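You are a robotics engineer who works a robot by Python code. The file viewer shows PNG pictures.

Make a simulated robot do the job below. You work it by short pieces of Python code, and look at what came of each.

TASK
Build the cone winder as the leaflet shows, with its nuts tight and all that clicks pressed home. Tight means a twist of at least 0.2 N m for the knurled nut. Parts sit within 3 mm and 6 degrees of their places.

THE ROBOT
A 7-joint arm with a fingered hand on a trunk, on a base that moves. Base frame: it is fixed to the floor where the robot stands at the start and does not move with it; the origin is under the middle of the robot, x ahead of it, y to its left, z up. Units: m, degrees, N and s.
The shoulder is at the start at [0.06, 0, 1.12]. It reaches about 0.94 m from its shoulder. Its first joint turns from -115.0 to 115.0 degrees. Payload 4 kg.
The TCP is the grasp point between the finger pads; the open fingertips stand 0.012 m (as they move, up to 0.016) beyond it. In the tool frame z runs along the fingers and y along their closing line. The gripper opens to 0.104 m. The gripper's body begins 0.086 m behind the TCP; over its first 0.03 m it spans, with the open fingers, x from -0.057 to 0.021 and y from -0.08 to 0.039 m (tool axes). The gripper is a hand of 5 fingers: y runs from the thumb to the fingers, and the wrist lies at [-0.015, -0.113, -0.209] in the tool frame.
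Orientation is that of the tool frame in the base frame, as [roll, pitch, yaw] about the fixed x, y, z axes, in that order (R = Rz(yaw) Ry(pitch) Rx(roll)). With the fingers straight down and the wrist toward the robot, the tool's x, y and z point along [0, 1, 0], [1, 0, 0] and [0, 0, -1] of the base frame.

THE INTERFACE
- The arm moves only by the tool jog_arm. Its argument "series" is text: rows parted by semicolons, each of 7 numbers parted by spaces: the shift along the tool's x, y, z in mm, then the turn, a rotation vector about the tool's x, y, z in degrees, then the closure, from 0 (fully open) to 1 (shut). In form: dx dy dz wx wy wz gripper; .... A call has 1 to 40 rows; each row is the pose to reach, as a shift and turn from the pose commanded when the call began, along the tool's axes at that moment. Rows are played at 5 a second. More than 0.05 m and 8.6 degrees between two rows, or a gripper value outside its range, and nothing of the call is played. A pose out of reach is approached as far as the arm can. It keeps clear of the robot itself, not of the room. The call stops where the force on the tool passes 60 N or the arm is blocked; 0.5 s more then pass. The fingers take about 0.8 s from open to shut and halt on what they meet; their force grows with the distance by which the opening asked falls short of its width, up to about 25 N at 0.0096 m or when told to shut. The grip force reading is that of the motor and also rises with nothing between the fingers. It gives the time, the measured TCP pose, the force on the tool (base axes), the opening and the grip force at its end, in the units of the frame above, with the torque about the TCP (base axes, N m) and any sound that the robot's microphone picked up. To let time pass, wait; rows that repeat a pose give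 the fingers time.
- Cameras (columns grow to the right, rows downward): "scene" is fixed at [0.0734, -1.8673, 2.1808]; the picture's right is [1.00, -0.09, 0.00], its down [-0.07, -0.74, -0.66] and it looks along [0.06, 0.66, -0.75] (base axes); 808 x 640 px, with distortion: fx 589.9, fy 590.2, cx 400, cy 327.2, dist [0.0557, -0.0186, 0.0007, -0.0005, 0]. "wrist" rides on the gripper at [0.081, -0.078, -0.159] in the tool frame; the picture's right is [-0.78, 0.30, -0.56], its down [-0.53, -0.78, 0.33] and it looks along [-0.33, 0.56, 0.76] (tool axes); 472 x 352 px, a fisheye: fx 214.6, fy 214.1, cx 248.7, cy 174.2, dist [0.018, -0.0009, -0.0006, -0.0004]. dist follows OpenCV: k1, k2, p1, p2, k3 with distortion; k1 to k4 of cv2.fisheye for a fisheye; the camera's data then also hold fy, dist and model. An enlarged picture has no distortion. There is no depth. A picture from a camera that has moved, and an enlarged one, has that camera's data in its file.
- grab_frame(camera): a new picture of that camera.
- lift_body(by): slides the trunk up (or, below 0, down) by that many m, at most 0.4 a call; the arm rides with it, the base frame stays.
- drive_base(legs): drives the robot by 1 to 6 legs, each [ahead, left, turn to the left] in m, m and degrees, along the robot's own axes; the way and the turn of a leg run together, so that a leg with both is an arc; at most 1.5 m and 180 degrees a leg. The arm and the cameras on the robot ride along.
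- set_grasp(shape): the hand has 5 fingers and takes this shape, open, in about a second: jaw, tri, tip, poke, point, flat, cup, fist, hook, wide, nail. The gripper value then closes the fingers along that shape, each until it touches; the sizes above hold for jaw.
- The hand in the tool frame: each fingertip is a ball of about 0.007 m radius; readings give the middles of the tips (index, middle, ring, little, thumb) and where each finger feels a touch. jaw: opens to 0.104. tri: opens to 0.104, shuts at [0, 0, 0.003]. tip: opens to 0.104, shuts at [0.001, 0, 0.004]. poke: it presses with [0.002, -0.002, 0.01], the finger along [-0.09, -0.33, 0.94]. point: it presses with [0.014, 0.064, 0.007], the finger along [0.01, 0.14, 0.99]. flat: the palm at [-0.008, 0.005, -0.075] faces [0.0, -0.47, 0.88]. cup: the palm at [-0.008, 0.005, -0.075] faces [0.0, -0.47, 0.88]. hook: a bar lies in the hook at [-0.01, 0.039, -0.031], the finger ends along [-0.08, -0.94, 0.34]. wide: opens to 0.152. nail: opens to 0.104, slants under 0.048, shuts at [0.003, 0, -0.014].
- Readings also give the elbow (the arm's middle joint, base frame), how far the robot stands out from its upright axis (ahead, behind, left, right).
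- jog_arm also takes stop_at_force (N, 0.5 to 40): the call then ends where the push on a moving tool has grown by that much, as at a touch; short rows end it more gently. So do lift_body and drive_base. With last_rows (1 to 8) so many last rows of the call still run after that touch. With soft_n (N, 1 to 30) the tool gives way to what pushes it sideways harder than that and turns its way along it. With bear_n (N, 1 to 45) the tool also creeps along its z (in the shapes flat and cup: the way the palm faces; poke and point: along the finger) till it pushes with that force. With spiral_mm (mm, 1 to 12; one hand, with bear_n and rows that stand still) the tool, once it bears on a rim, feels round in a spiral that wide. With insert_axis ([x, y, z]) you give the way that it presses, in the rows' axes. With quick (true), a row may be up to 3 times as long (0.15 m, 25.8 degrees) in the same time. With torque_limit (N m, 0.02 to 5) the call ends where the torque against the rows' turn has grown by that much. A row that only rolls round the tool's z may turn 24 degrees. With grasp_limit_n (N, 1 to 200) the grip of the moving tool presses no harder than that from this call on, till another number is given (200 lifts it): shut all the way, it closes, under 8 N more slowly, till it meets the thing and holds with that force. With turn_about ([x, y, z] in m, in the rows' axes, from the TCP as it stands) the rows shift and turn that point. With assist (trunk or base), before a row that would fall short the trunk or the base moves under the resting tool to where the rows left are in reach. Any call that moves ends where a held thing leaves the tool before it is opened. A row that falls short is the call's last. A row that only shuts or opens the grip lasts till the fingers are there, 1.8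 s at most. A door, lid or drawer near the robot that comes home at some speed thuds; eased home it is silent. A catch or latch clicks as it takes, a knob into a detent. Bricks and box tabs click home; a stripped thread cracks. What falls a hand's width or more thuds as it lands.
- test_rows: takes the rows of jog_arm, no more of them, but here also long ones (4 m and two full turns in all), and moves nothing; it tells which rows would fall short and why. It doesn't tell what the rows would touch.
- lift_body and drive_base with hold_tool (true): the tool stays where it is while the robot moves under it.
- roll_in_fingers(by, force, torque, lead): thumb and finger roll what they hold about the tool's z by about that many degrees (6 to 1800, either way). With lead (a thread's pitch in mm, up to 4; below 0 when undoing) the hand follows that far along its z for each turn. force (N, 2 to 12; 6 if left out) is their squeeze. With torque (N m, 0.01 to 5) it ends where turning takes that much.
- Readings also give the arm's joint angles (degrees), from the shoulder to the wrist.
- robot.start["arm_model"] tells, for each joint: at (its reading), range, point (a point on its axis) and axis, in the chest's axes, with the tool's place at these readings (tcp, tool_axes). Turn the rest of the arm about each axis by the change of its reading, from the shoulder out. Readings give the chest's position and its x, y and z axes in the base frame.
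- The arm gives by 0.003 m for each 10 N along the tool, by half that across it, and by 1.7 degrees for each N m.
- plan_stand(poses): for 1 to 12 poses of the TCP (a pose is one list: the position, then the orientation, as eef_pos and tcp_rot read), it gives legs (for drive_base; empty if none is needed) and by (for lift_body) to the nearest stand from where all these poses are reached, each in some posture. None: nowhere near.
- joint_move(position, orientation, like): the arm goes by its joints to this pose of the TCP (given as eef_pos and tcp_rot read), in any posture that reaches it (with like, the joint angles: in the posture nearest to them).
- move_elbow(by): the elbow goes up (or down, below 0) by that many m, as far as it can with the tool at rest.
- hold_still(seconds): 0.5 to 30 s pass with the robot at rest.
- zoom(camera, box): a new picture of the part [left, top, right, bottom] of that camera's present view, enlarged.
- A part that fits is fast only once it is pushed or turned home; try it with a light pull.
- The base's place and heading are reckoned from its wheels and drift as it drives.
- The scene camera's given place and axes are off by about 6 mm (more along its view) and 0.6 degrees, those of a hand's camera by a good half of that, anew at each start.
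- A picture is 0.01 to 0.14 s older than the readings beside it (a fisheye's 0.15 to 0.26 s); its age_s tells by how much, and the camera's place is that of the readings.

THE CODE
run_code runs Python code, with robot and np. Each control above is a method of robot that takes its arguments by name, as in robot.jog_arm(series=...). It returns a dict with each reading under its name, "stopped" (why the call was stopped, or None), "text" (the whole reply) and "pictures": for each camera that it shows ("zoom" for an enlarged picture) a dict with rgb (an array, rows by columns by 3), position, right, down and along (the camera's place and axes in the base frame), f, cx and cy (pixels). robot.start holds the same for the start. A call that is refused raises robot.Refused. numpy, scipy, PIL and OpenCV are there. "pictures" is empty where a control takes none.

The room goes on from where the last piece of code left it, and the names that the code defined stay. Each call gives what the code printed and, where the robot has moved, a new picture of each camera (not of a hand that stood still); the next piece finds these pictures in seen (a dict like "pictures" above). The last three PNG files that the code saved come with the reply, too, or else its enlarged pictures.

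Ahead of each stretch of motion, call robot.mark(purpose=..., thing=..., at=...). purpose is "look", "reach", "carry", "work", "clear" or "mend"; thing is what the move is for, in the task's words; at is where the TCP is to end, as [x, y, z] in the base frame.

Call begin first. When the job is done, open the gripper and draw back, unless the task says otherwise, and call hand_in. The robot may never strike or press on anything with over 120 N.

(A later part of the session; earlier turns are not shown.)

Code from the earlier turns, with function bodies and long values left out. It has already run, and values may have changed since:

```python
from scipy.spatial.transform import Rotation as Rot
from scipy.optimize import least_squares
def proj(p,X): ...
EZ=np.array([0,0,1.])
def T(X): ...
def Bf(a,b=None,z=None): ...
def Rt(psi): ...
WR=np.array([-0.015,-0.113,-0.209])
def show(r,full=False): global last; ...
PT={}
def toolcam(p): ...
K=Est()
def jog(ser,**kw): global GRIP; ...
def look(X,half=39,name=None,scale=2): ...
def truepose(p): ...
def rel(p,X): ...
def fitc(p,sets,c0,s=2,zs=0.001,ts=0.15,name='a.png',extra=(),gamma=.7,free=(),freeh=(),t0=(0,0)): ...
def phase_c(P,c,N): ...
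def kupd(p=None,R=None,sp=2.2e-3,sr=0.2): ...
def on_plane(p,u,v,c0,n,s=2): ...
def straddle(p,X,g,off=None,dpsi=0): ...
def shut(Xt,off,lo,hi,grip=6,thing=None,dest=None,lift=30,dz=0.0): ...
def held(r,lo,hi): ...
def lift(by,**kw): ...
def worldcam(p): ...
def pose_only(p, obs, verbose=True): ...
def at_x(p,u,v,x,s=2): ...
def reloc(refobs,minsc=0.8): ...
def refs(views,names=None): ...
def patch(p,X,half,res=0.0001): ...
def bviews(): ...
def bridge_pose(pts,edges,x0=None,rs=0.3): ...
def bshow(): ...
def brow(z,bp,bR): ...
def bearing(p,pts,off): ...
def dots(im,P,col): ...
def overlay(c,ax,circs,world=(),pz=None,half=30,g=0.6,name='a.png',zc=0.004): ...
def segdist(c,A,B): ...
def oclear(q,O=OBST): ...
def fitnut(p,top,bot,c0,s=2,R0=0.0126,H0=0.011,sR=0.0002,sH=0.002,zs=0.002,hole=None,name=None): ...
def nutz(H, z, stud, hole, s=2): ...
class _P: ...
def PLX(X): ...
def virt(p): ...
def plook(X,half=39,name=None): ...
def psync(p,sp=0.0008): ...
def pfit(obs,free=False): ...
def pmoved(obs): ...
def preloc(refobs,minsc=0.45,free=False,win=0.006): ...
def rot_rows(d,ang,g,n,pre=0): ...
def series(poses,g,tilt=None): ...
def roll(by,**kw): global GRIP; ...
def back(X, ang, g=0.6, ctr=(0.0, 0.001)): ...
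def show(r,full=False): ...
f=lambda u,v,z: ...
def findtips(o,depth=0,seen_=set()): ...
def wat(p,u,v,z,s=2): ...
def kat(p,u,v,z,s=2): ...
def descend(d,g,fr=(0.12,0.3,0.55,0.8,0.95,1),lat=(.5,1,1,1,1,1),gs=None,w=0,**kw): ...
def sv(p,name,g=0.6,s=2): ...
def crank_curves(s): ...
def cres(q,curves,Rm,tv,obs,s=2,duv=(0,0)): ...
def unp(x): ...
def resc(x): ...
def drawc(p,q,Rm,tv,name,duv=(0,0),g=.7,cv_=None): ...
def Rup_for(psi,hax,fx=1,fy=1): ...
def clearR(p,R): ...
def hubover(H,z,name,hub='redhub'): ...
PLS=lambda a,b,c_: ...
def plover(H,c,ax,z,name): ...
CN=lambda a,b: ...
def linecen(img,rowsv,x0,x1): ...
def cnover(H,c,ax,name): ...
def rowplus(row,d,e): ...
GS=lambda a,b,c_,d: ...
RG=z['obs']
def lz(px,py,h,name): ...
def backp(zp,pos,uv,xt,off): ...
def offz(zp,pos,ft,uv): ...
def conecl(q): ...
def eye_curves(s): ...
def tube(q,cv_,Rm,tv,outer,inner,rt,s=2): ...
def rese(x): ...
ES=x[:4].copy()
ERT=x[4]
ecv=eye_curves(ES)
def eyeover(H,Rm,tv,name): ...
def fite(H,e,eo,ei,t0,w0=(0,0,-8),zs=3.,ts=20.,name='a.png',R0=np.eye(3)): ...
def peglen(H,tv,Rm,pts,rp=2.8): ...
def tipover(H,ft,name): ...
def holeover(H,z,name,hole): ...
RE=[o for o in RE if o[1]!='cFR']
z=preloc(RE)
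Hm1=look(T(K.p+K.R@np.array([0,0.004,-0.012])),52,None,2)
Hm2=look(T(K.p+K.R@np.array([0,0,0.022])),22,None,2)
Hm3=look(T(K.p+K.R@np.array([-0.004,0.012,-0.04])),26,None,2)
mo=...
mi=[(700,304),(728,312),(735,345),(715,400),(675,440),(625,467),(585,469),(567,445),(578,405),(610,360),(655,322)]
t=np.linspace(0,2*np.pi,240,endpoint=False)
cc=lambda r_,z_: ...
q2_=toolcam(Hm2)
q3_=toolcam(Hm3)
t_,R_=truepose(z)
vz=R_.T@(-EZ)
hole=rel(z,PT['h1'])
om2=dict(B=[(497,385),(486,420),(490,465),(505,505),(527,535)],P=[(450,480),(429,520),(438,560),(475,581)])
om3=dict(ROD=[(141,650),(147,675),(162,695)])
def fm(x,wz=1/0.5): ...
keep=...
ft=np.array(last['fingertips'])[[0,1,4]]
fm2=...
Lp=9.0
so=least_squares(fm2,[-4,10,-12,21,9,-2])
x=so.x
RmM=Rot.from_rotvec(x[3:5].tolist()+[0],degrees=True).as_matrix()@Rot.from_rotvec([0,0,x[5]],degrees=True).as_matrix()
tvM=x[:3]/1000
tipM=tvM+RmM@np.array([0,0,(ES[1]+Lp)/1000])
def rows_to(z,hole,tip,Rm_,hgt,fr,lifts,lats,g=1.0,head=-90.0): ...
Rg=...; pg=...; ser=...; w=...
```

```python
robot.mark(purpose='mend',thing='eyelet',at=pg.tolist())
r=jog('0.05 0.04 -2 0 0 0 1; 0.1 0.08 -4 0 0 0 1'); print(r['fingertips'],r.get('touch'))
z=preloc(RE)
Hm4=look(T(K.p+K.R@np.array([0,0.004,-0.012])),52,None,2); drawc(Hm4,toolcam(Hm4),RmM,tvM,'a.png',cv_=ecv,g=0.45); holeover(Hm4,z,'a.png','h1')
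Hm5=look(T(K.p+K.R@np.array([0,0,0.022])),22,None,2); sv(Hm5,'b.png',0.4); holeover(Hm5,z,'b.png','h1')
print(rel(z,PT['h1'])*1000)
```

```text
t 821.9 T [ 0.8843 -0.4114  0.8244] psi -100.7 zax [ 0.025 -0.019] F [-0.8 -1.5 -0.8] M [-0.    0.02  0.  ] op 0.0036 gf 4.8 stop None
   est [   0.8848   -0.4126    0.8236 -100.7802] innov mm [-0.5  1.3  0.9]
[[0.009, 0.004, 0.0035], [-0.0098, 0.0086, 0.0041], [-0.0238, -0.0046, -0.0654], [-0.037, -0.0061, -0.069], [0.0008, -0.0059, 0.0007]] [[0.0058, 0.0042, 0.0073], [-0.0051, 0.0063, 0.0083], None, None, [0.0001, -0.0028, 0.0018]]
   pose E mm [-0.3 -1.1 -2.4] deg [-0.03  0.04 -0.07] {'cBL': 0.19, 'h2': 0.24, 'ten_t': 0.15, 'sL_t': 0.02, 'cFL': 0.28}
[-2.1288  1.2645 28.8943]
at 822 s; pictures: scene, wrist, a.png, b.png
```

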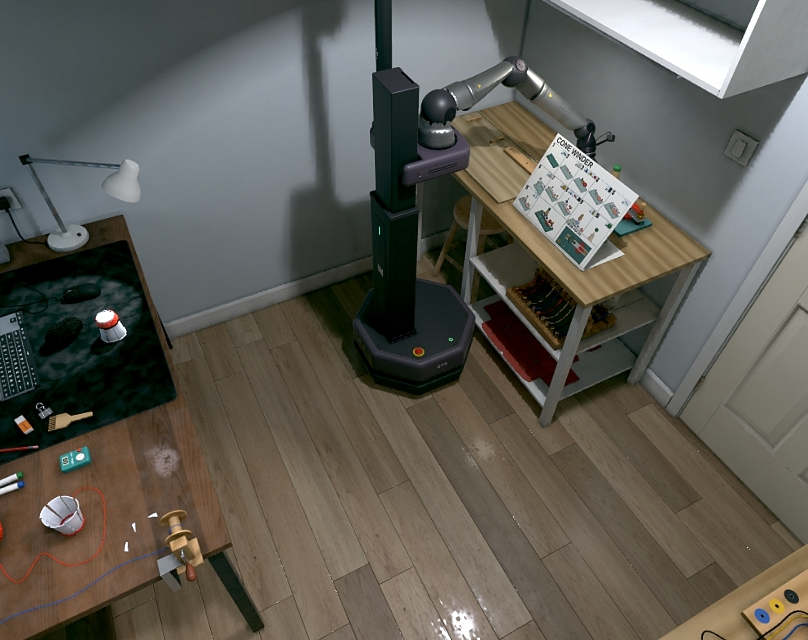

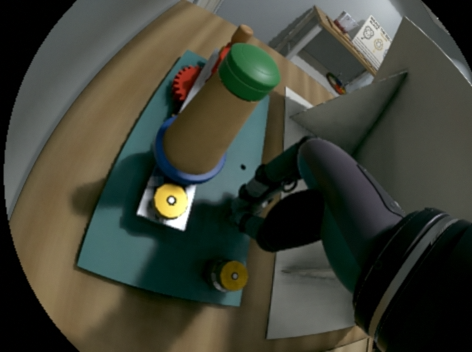

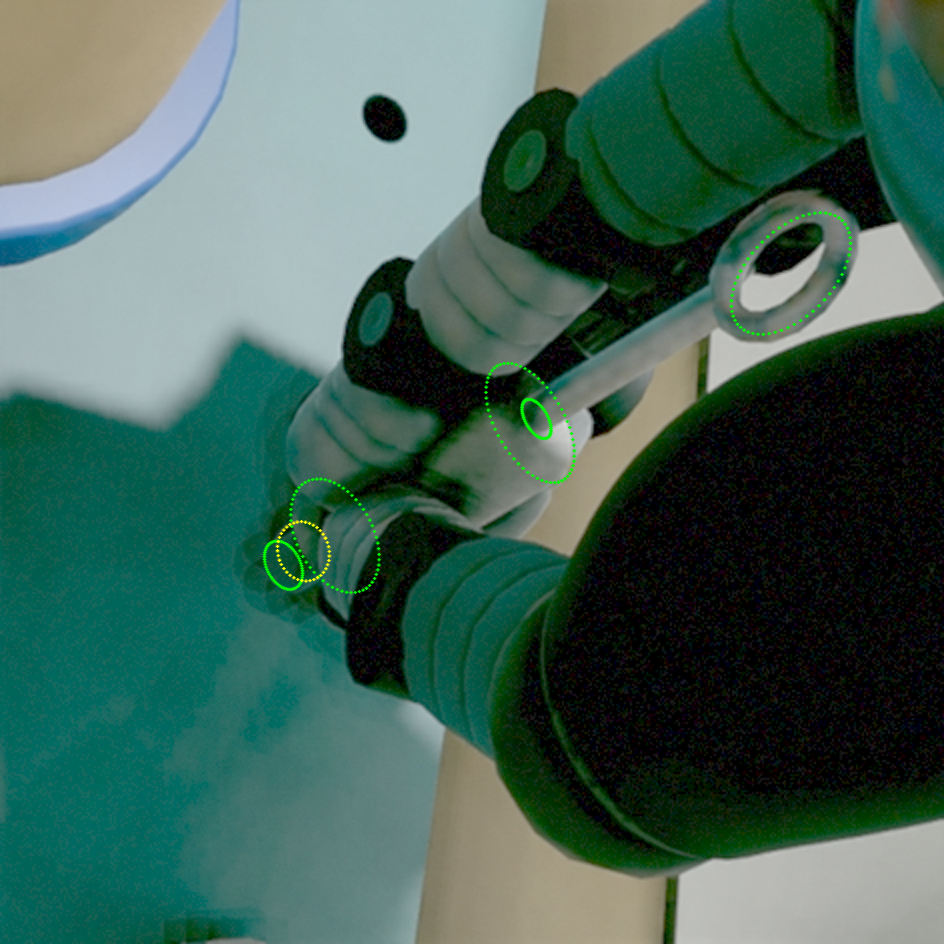

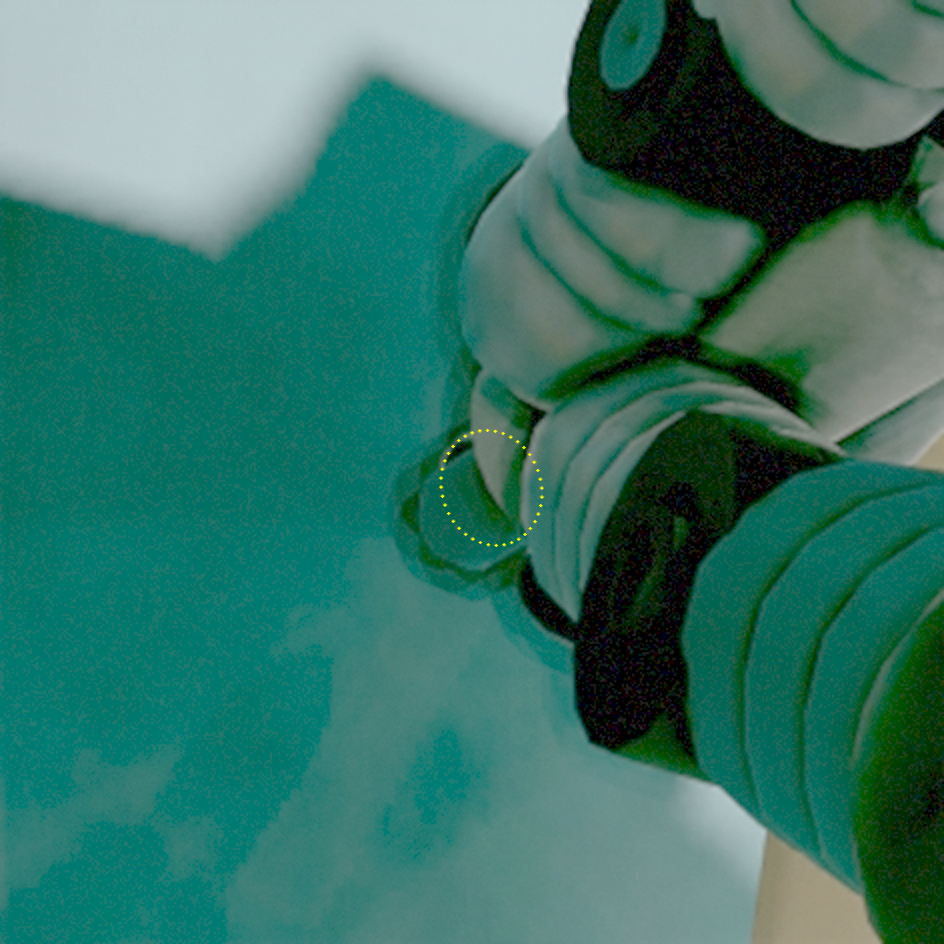

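```python
ser,w,Rg,pg=rows_to(z,'h1',tipM,RmM,0.005,(0.06,0.22,0.45,0.68,0.87,0.97,1),(1,1,1,1,1,1,1),(0.1,0.3,0.5,0.75,0.9,1,1))
r=jog(ser); print(r['fingertips'],r.get('touch'),r['joint angles'])
Hm6=look(T(K.p+K.R@np.array([0,0.004,-0.012])),52,None,2); drawc(Hm6,toolcam(Hm6),RmM,tvM,'a.png',cv_=ecv,g=0.45)
Hm7=look(T(K.p+K.R@np.array([0,0,0.022])),22,None,2); sv(Hm7,'b.png',0.5)
Hm8=look(T(K.p+K.R@np.array([-0.004,0.012,-0.04])),26,None,2); sv(Hm8,'c.png',0.5)
for n in ['cBL','cFL','cBR','cFR','ten_t','sL_t','sR_t','h1','h2']: print(n,np.round(proj(look.w,Bf(PLX(PT[n])))))
```

```text
t 824.1 T [ 0.884  -0.409   0.8257] psi -89.4 zax [-0.122 -0.32 ] F [-1.3 -0.  -0.2] M [-0.04  0.05  0.03] op 0.0036 gf 5.0 stop None
   est [  0.8843  -0.409    0.8241 -89.521 ] innov mm [-0.3  0.1  1.8]
[[0.0084, 0.0035, 0.0027], [-0.0098, 0.0086, 0.0041], [-0.0238, -0.0046, -0.0654], [-0.037, -0.0061, -0.069], [0.0008, -0.0059, 0.0007]] [[0.0059, 0.0037, 0.0069], [-0.005, 0.0058, 0.0067], None, None, [0.0, -0.0037, 0.0018]] [-20.9, 97.6, -55.5, 51.0, 5.4, 56.8, 99.9]
cBL [ 54. 225.]
cFL [230. 315.]
cBR [191.  77.]
cFR [254. 134.]
ten_t [234. 268.]
sL_t [184. 171.]
sR_t [231.  84.]
h1 [225. 223.]
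h2 [233. 182.]
at 824 s; pictures: scene, wrist, a.png, b.png, c.png
```

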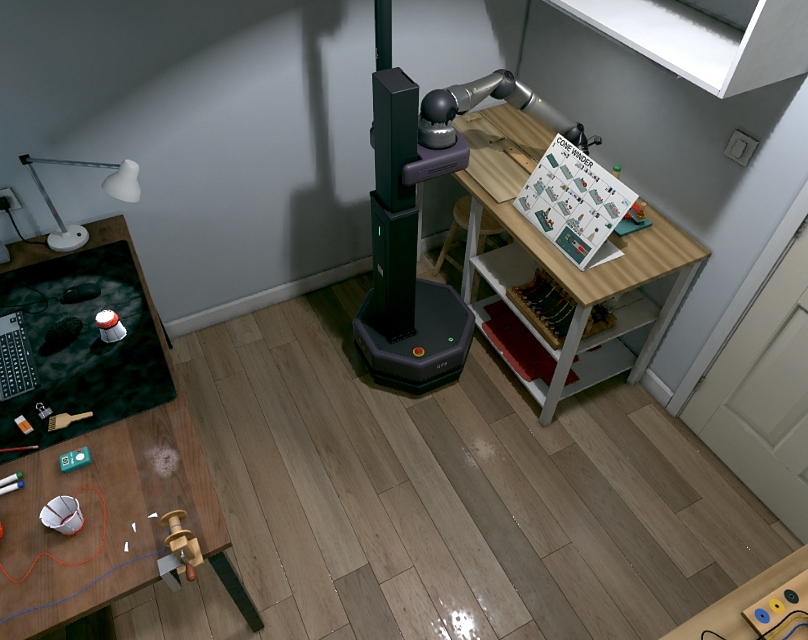

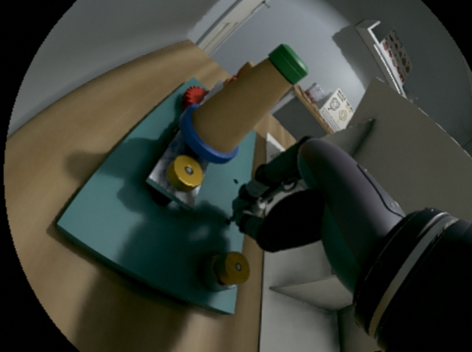

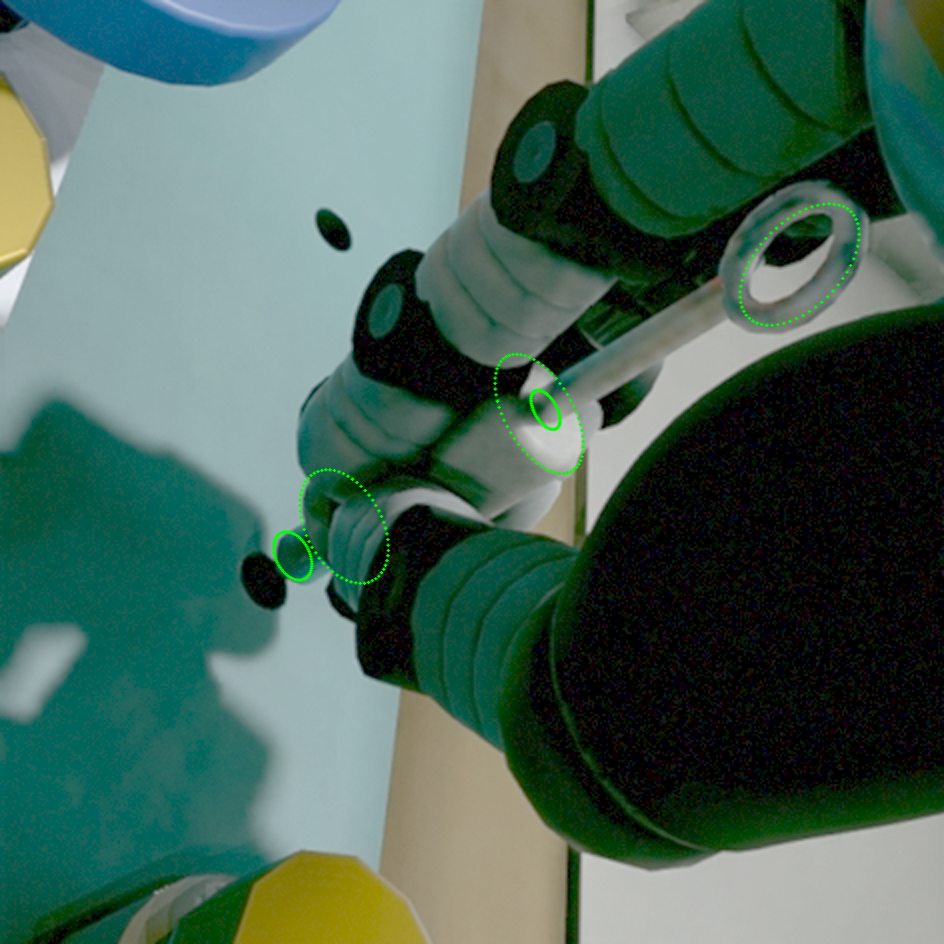

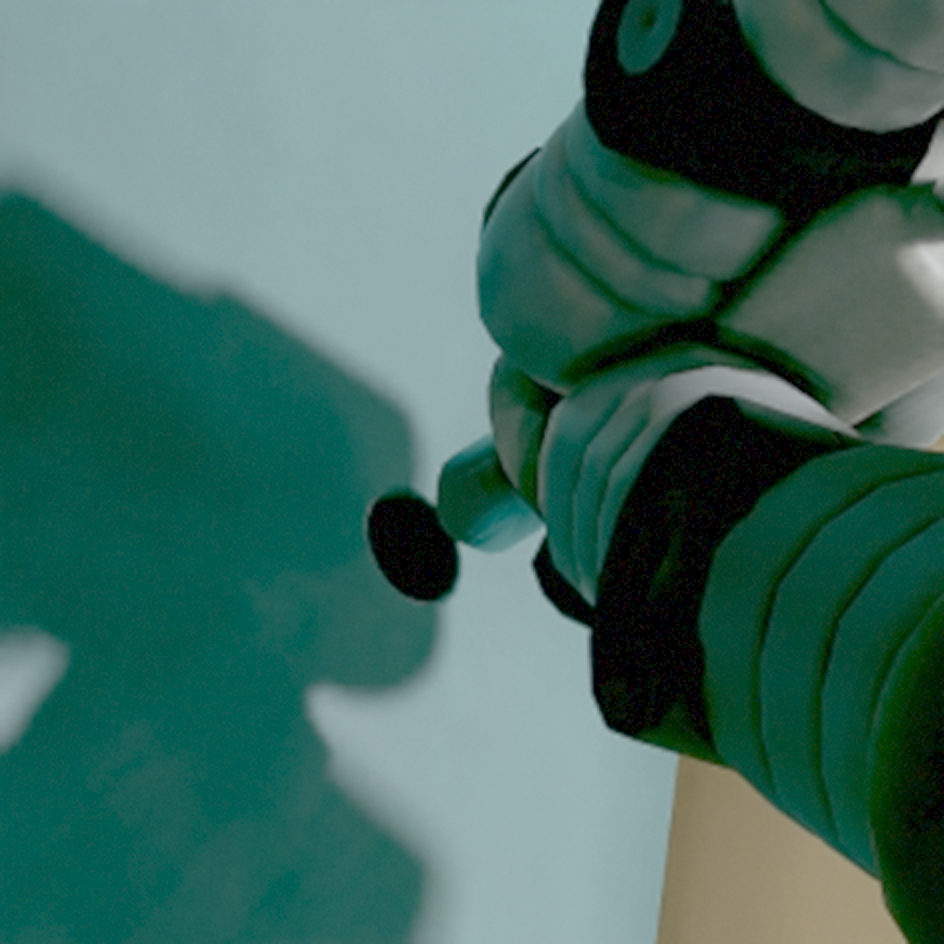

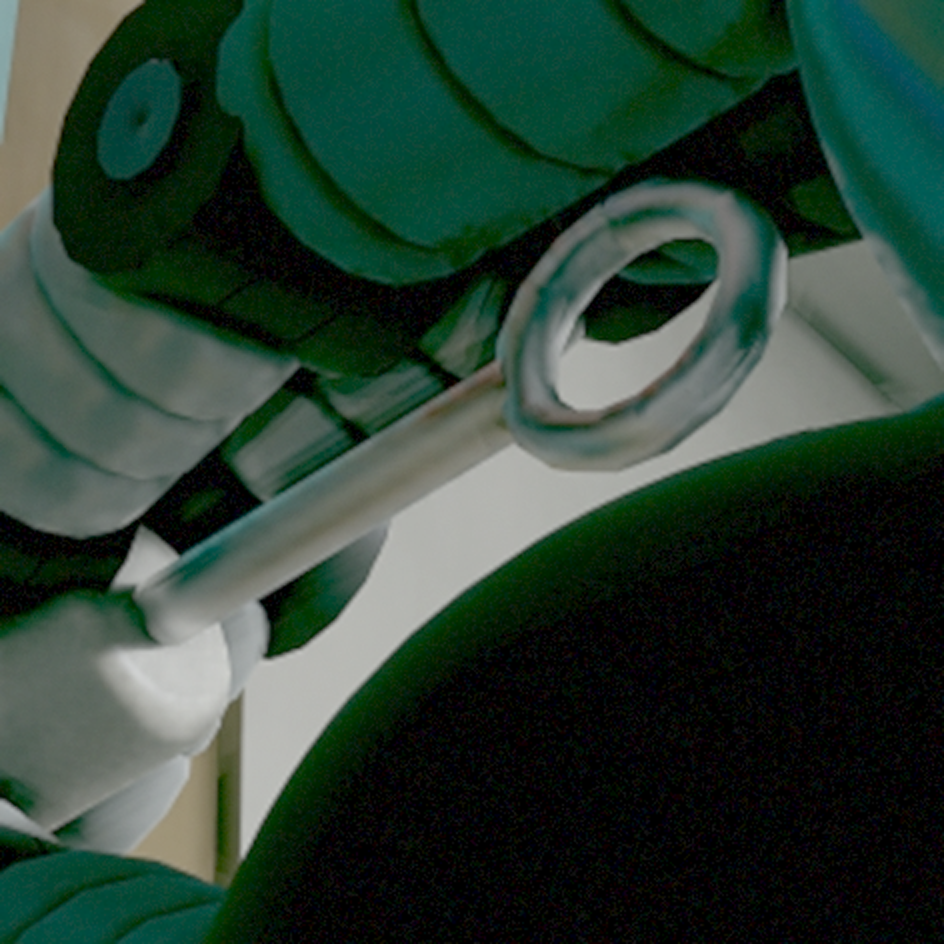

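```python
z=preloc(RE+[o for o in RG if o[1]=='cFR']); 
t_,R_=truepose(z); vz=R_.T@(-EZ); hole=rel(z,PT['h1']); print('hole',hole*1000,'vz',vz)
ch,_=fitc(Hm7,[(0.00355,0,[(367,530),(372,504),(395,490),(420,497),(457,550),(458,572),(447,595),(425,602),(398,590),(376,563)])],hole,zs=0.0001,ts=0.001,name=None,free=(0,),t0=tuple(Rot.align_vectors([vz],[[0,0,1]])[0].as_rotvec()[:2]))
mo=[(675,179),(735,192),(775,225),(789,275),(775,335),(735,395),(680,445),(620,470),(560,469),(520,442),(500,380),(503,320),(535,258),(590,207),(632,186)]
mi=[(690,238),(714,246),(719,280),(700,335),(662,378),(612,407),(573,410),(555,385),(565,347),(598,295),(640,256)]
om7=dict(B=[(500,355),(490,390),(493,435),(507,475),(530,505)],P=[(446,465),(438,490),(441,515),(460,542),(490,551)])
om8=dict(ROD=[(135,595),(142,620),(160,642)],T=[(228,650),(230,690),(215,730),(140,527),(120,570)])
q7=toolcam(Hm7); q8=toolcam(Hm8); campos=q7['position']; d0=np.linalg.norm(tipM-campos)
def fm3(x,wd):
    cv3=dict(ecv); cv3['P']=cc(2.95,ES[1]+x[6]-0.6)
    Rm_=Rot.from_rotvec(x[3:5].tolist()+[0],degrees=True).as_matrix()@Rot.from_rotvec([0,0,x[5]],degrees=True).as_matrix(); tv_=x[:3]/1000
    tip=tv_+Rm_@np.array([0,0,(ES[1]+x[6])/1000])
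    return np.array(cres(q7,cv3,Rm_,tv_,om7)+cres(q8,cv3,Rm_,tv_,om8)+tube(q8,cv3,Rm_,tv_,mo,mi,ERT)+[(np.linalg.norm(tip-campos)-d0)*1000*wd])
for wd in (0.01,20):
    so=least_squares(fm3,[-3,9,-13,18.5,7,0,9],args=(wd,)); x=so.x
    Rm9=Rot.from_rotvec(x[3:5].tolist()+[0],degrees=True).as_matrix()@Rot.from_rotvec([0,0,x[5]],degrees=True).as_matrix(); tv9=x[:3]/1000; tip9=tv9+Rm9@np.array([0,0,(ES[1]+x[6])/1000])
    dd=T(R_@(hole-tip9))*1000
    print(np.round(x,2),'rms %.2f'%np.sqrt(np.mean(so.fun**2)),'tip',tip9*1000,'axis world',T(R_@Rm9[:,2]),'ring',T(R_@Rm9[:,1]),'hole-tip (a,b,z)',dd,'ray',T(R_@(tip9-campos))/np.linalg.norm(tip9-campos))
cv3=dict(ecv); cv3['P']=cc(2.95,ES[1]+x[6]-0.6); drawc(Hm7,q7,Rm9,tv9,'a.png',cv_=cv3,g=0.5); holeover(Hm7,z,'a.png','h1')
```

```text
pose E mm [ 1.  -0.1 -2.2] deg [-0.03  0.02 -0.06] {'cBL': 0.08, 'h2': 0.21, 'ten_t': 0.1, 'sL_t': 0.03, 'cFL': 0.41, 'cFR': 0.12}
hole [ 1.4909 -5.5327 30.0452] vz [ 0.1188 -0.3229  0.9389]
centre mm [ 1.45 -5.58 30.05] axis [ 0.119 -0.323  0.939] rms px 0.32 r,h [(3.62, 0.0)]
[-5.81 12.05 -8.13 22.46  8.32 -5.33  8.21] rms 3.67 tip [-0.2311 -2.9976 28.008 ] axis world [ 0.0239  0.0623 -0.9978] ring [ 0.0927 -0.9939 -0.0598] hole-tip (a,b,z) [ 1.4189  1.7053 -2.9361] ray [-0.4687 -0.601  -0.6473]
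[ -3.46   9.49 -11.97  20.31   6.57  -3.42   8.05] rms 4.03 tip [ 0.9487 -4.1473 24.7091] axis world [-0.0063  0.0248 -0.9997] ring [ 0.056  -0.9981 -0.0251] hole-tip (a,b,z) [-0.1239 -0.4228 -5.5221] ray [-0.4696 -0.6014 -0.6464]
at 824 s; pictures: a.png
```

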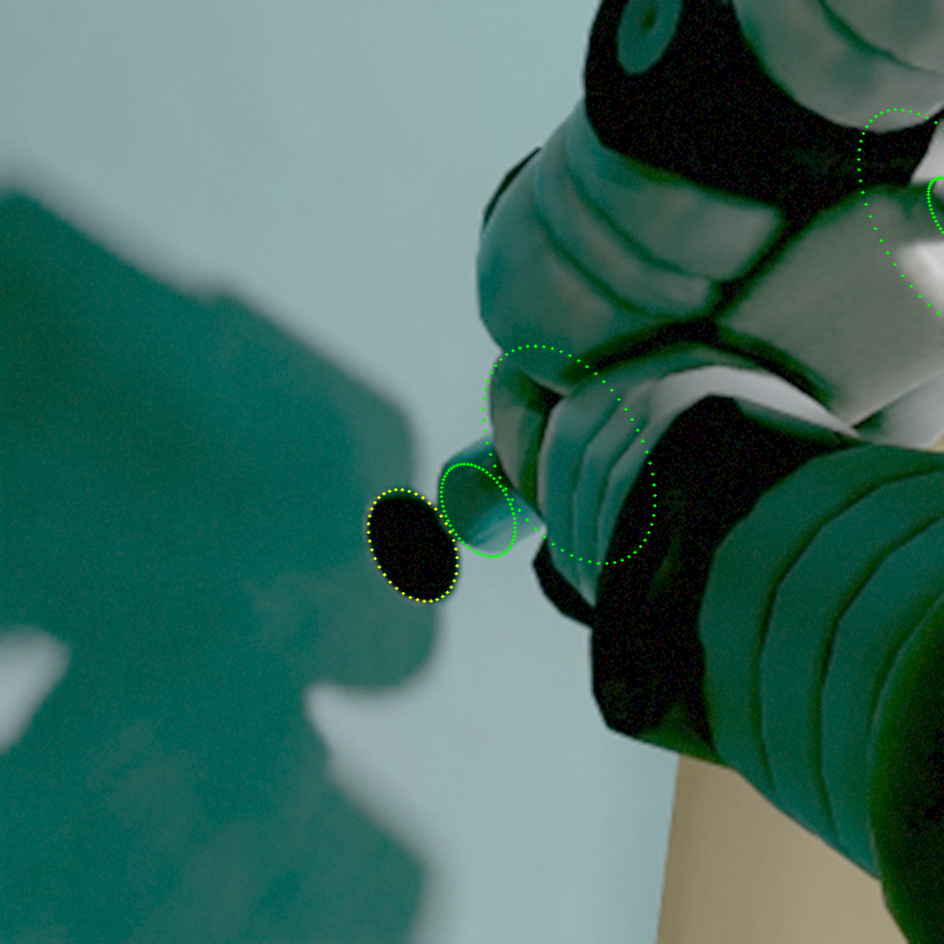

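```python
def wmove(dlist,g=1.0,**kw):
    R_=truepose(z)[1]
    return jog('; '.join('%.2f %.2f %.2f 0 0 0 %.3f'%(tuple(R_.T@(Bf(np.array(d)/1000)-Bf(np.zeros(3)))*1000)+(g,)) for d in dlist),**kw)
RE2=RE+[o for o in RG if o[1]=='cFR']
r=wmove([(-0.2,-0.5,-2),(-0.2,-0.6,-4)]); print(r['fingertips'],r.get('touch'))
def status(hn,tip,Rm_,tv_,cvv,half=22,g=0.5,refs=None):
    global z
    z=preloc(refs or RE2); t_,R_=truepose(z); print('hole-tip (a,b,z)',np.round(T(R_@(rel(z,PT[hn])-tip))*1000,2))
    H=look(T(K.p+K.R@(tip-Rm_[:,2]*0.005)),half,None,2); drawc(H,toolcam(H),Rm_,tv_,'a.png',cv_=cvv,g=g); holeover(H,z,'a.png',hn); sv(H,'b.png',g); return H
Hm9=status('h1',tip9,Rm9,tv9,cv3)
```

```text
t 824.8 T [ 0.8829 -0.4086  0.8217] psi -89.4 zax [-0.12  -0.319] F [-0.4  0.5 -0.2] M [-0.02 -0.01  0.  ] op 0.0036 gf 4.8 stop None
   est [  0.8848  -0.4094   0.8205 -89.378 ] innov mm [-2.2  0.9  1.4]
[[0.0084, 0.0035, 0.0027], [-0.0098, 0.0086, 0.0041], [-0.0238, -0.0046, -0.0654], [-0.037, -0.0061, -0.069], [0.0008, -0.0059, 0.0007]] [[0.0064, 0.0041, 0.0071], [-0.004, 0.0056, 0.0082], None, None, [-0.0001, -0.0046, 0.0023]]
   pose E mm [-0.3 -2.1 -0.2] deg [-0.05  0.06 -0.05] {'cBL': 0.09, 'h2': 0.15, 'ten_t': 0.1, 'sL_t': 0.06, 'cFL': 0.39, 'cFR': 0.17}
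hole-tip (a,b,z) [ 0.75  0.37 -3.5 ]
at 825 s; pictures: scene, wrist, a.png, b.png
```

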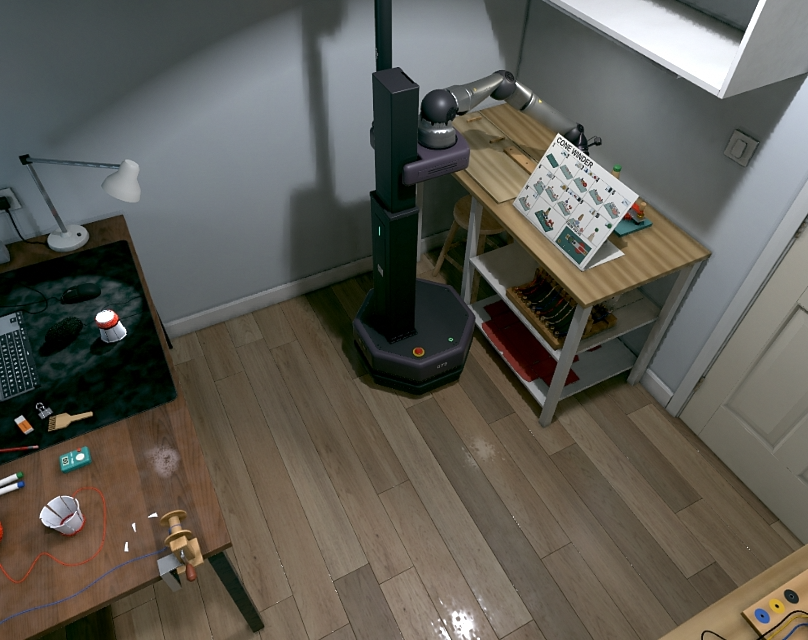

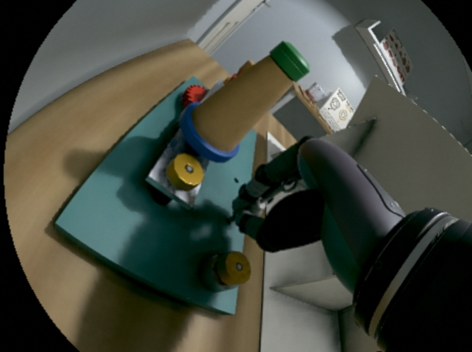

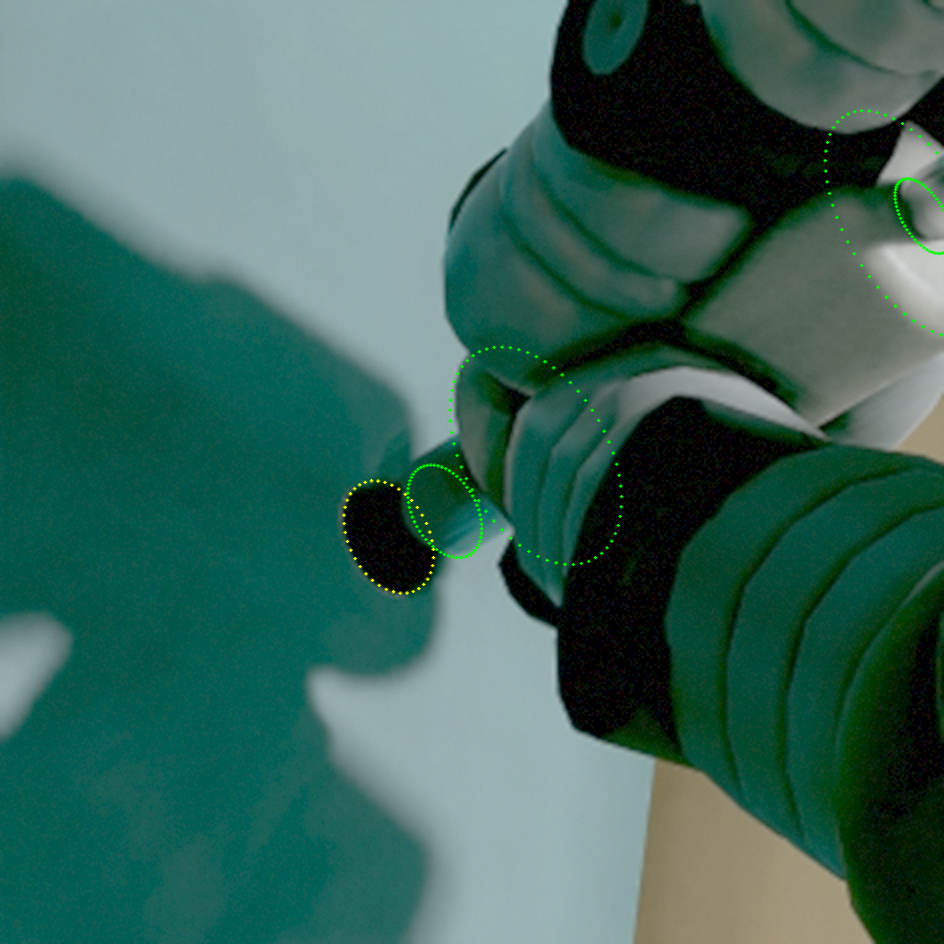

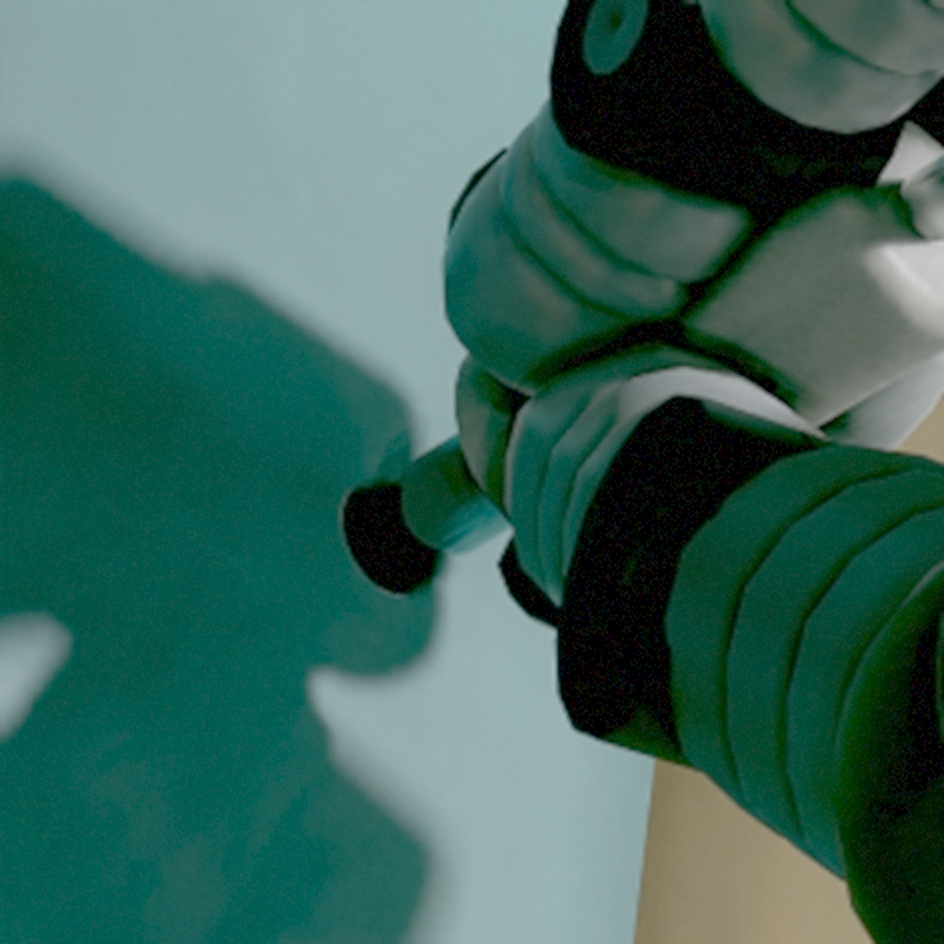

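```python
r=wmove([(0,0,-2),(0,0,-3.9)]); print(r['fingertips'],r.get('touch'))
Hm9=status('h1',tip9,Rm9,tv9,cv3)
```

```text
t 825.5 T [ 0.8828 -0.4078  0.8182] psi -89.5 zax [-0.122 -0.324] F [-0.2  0.2 -0.7] M [-0.02 -0.02  0.01] op 0.0036 gf 4.2 stop None
   est [  0.8842  -0.4095   0.8183 -89.4009] innov mm [-1.7  1.9 -0.2]
[[0.0084, 0.0035, 0.0027], [-0.0098, 0.0086, 0.0041], [-0.0238, -0.0046, -0.0654], [-0.037, -0.0061, -0.069], [0.0008, -0.0059, 0.0007]] [[0.0057, 0.0042, 0.0077], [-0.0047, 0.0065, 0.0076], None, None, [-0.0006, -0.0041, 0.0024]]
   pose E mm [-0.1 -0.1 -0.3] deg [-0.03  0.05 -0.02] {'cBL': 0.11, 'h2': 0.19, 'ten_t': 0.06, 'sL_t': 0.07, 'cFL': 0.35, 'cFR': 0.13}
hole-tip (a,b,z) [0.87 0.06 0.37]
at 825 s; pictures: scene, wrist, a.png, b.png
```

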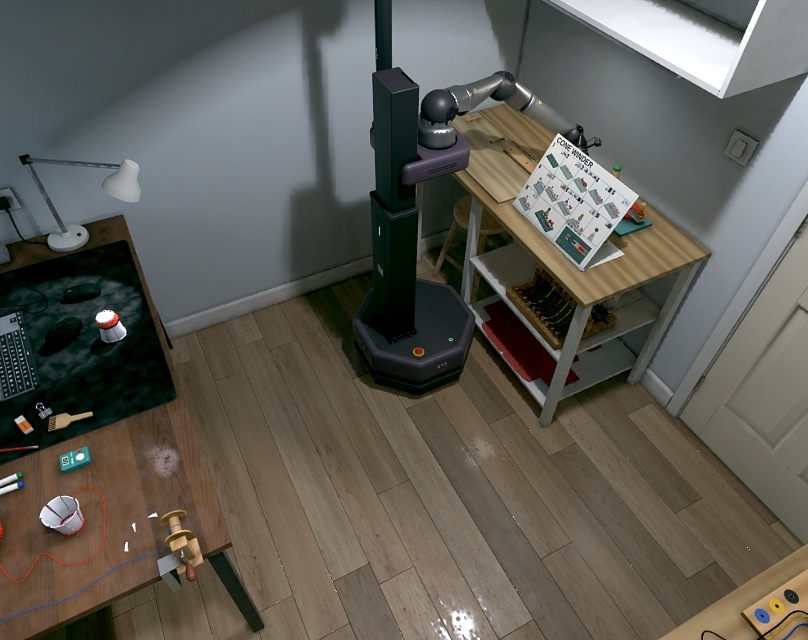

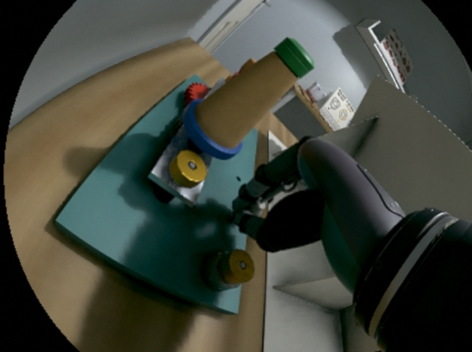

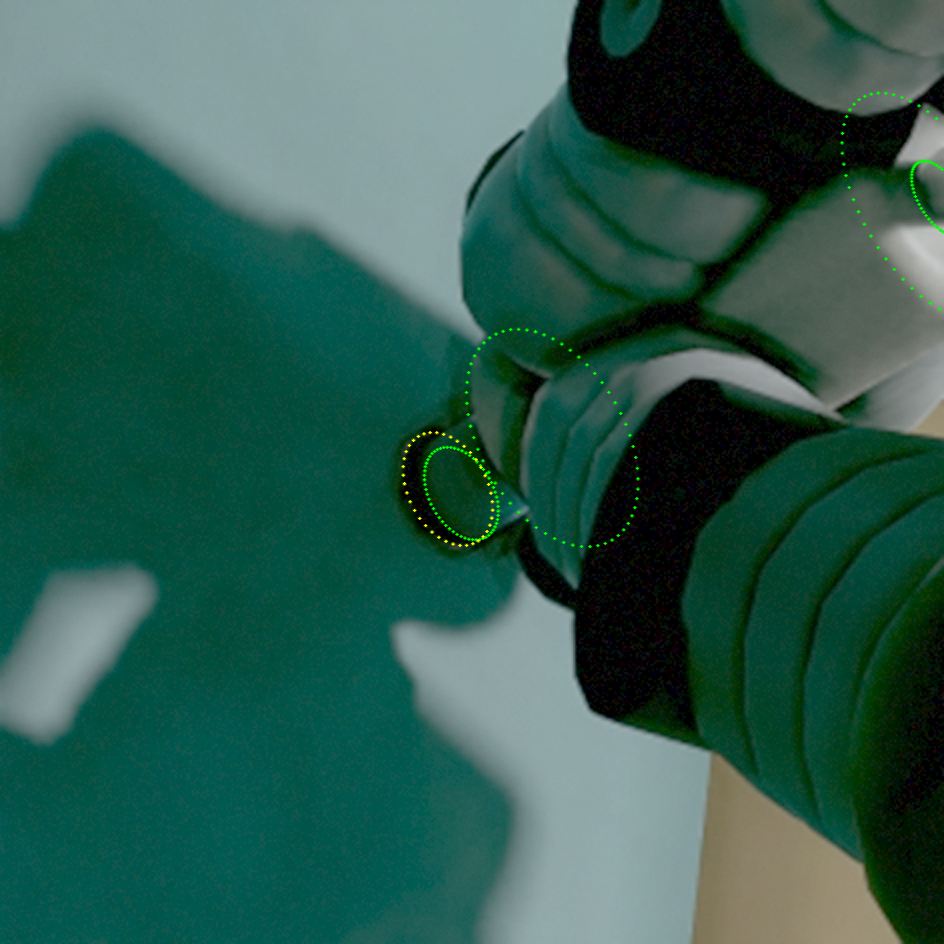

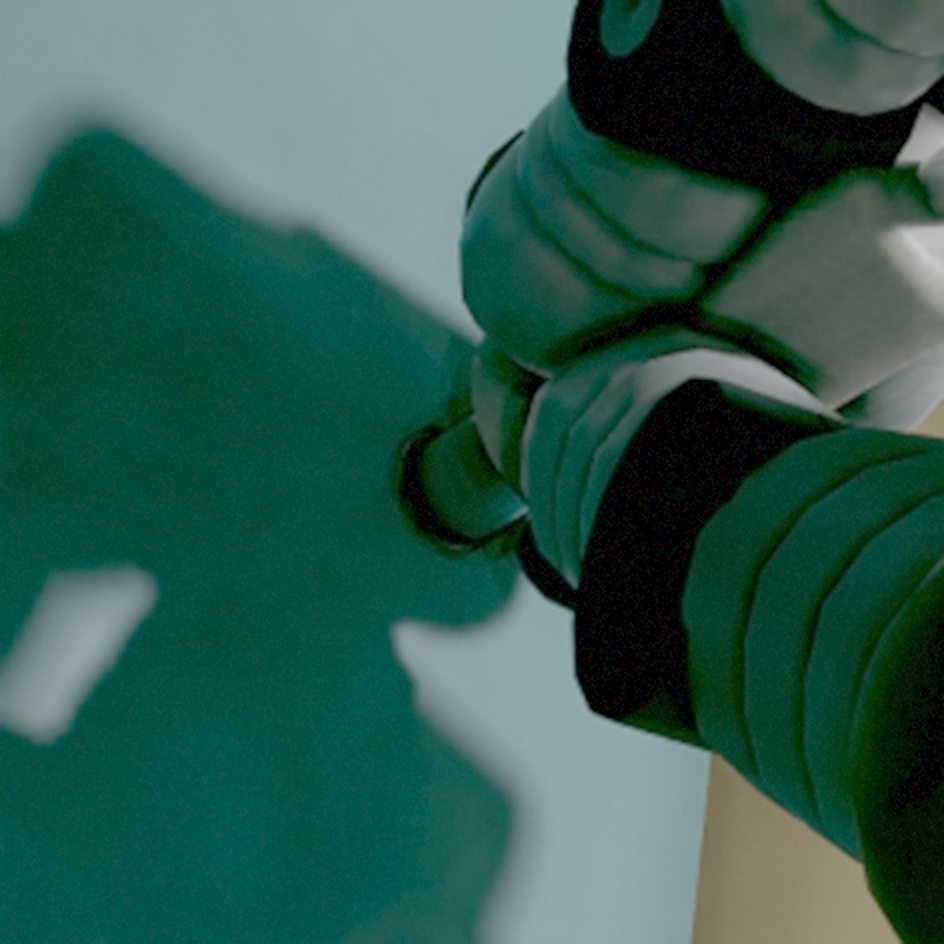

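```python
r=wmove([(0.1,0,-1),(0.1,0,-2.2)]); print(r['fingertips'],r.get('touch'))
Hm9=status('h1',tip9,Rm9,tv9,cv3)
Hm8b=look(T(K.p+K.R@np.array([-0.004,0.012,-0.04])),26,None,2); drawc(Hm8b,toolcam(Hm8b),Rm9,tv9,'c.png',cv_=cv3,g=0.5)
```

```text
t 826.3 T [ 0.884  -0.4087  0.8146] psi -89.5 zax [-0.122 -0.324] F [ 1.2 -0.2  0.5] M [-0.03  0.    0.  ] op 0.0037 gf 4.5 stop None
   est [  0.8844  -0.4093   0.816  -89.4066] innov mm [-0.4  0.7 -1.6]
[[0.0082, 0.002, 0.0028], [-0.0093, 0.0088, 0.0032], [-0.0238, -0.0046, -0.0654], [-0.037, -0.0061, -0.069], [0.0008, -0.0059, 0.0007]] [[0.006, 0.0052, 0.0071], [-0.0054, 0.0066, 0.0072], None, None, [-0.0003, -0.004, 0.0012]]
   pose E mm [ 1.1  0.  -0.2] deg [-0.04  0.   -0.06] {'cBL': 0.08, 'h2': 0.15, 'ten_t': 0.08, 'sL_t': 0.05, 'cFL': 0.36, 'cFR': 0.05}
hole-tip (a,b,z) [1.34 0.77 4.5 ]
at 826 s; pictures: scene, wrist, a.png, b.png, c.png
```

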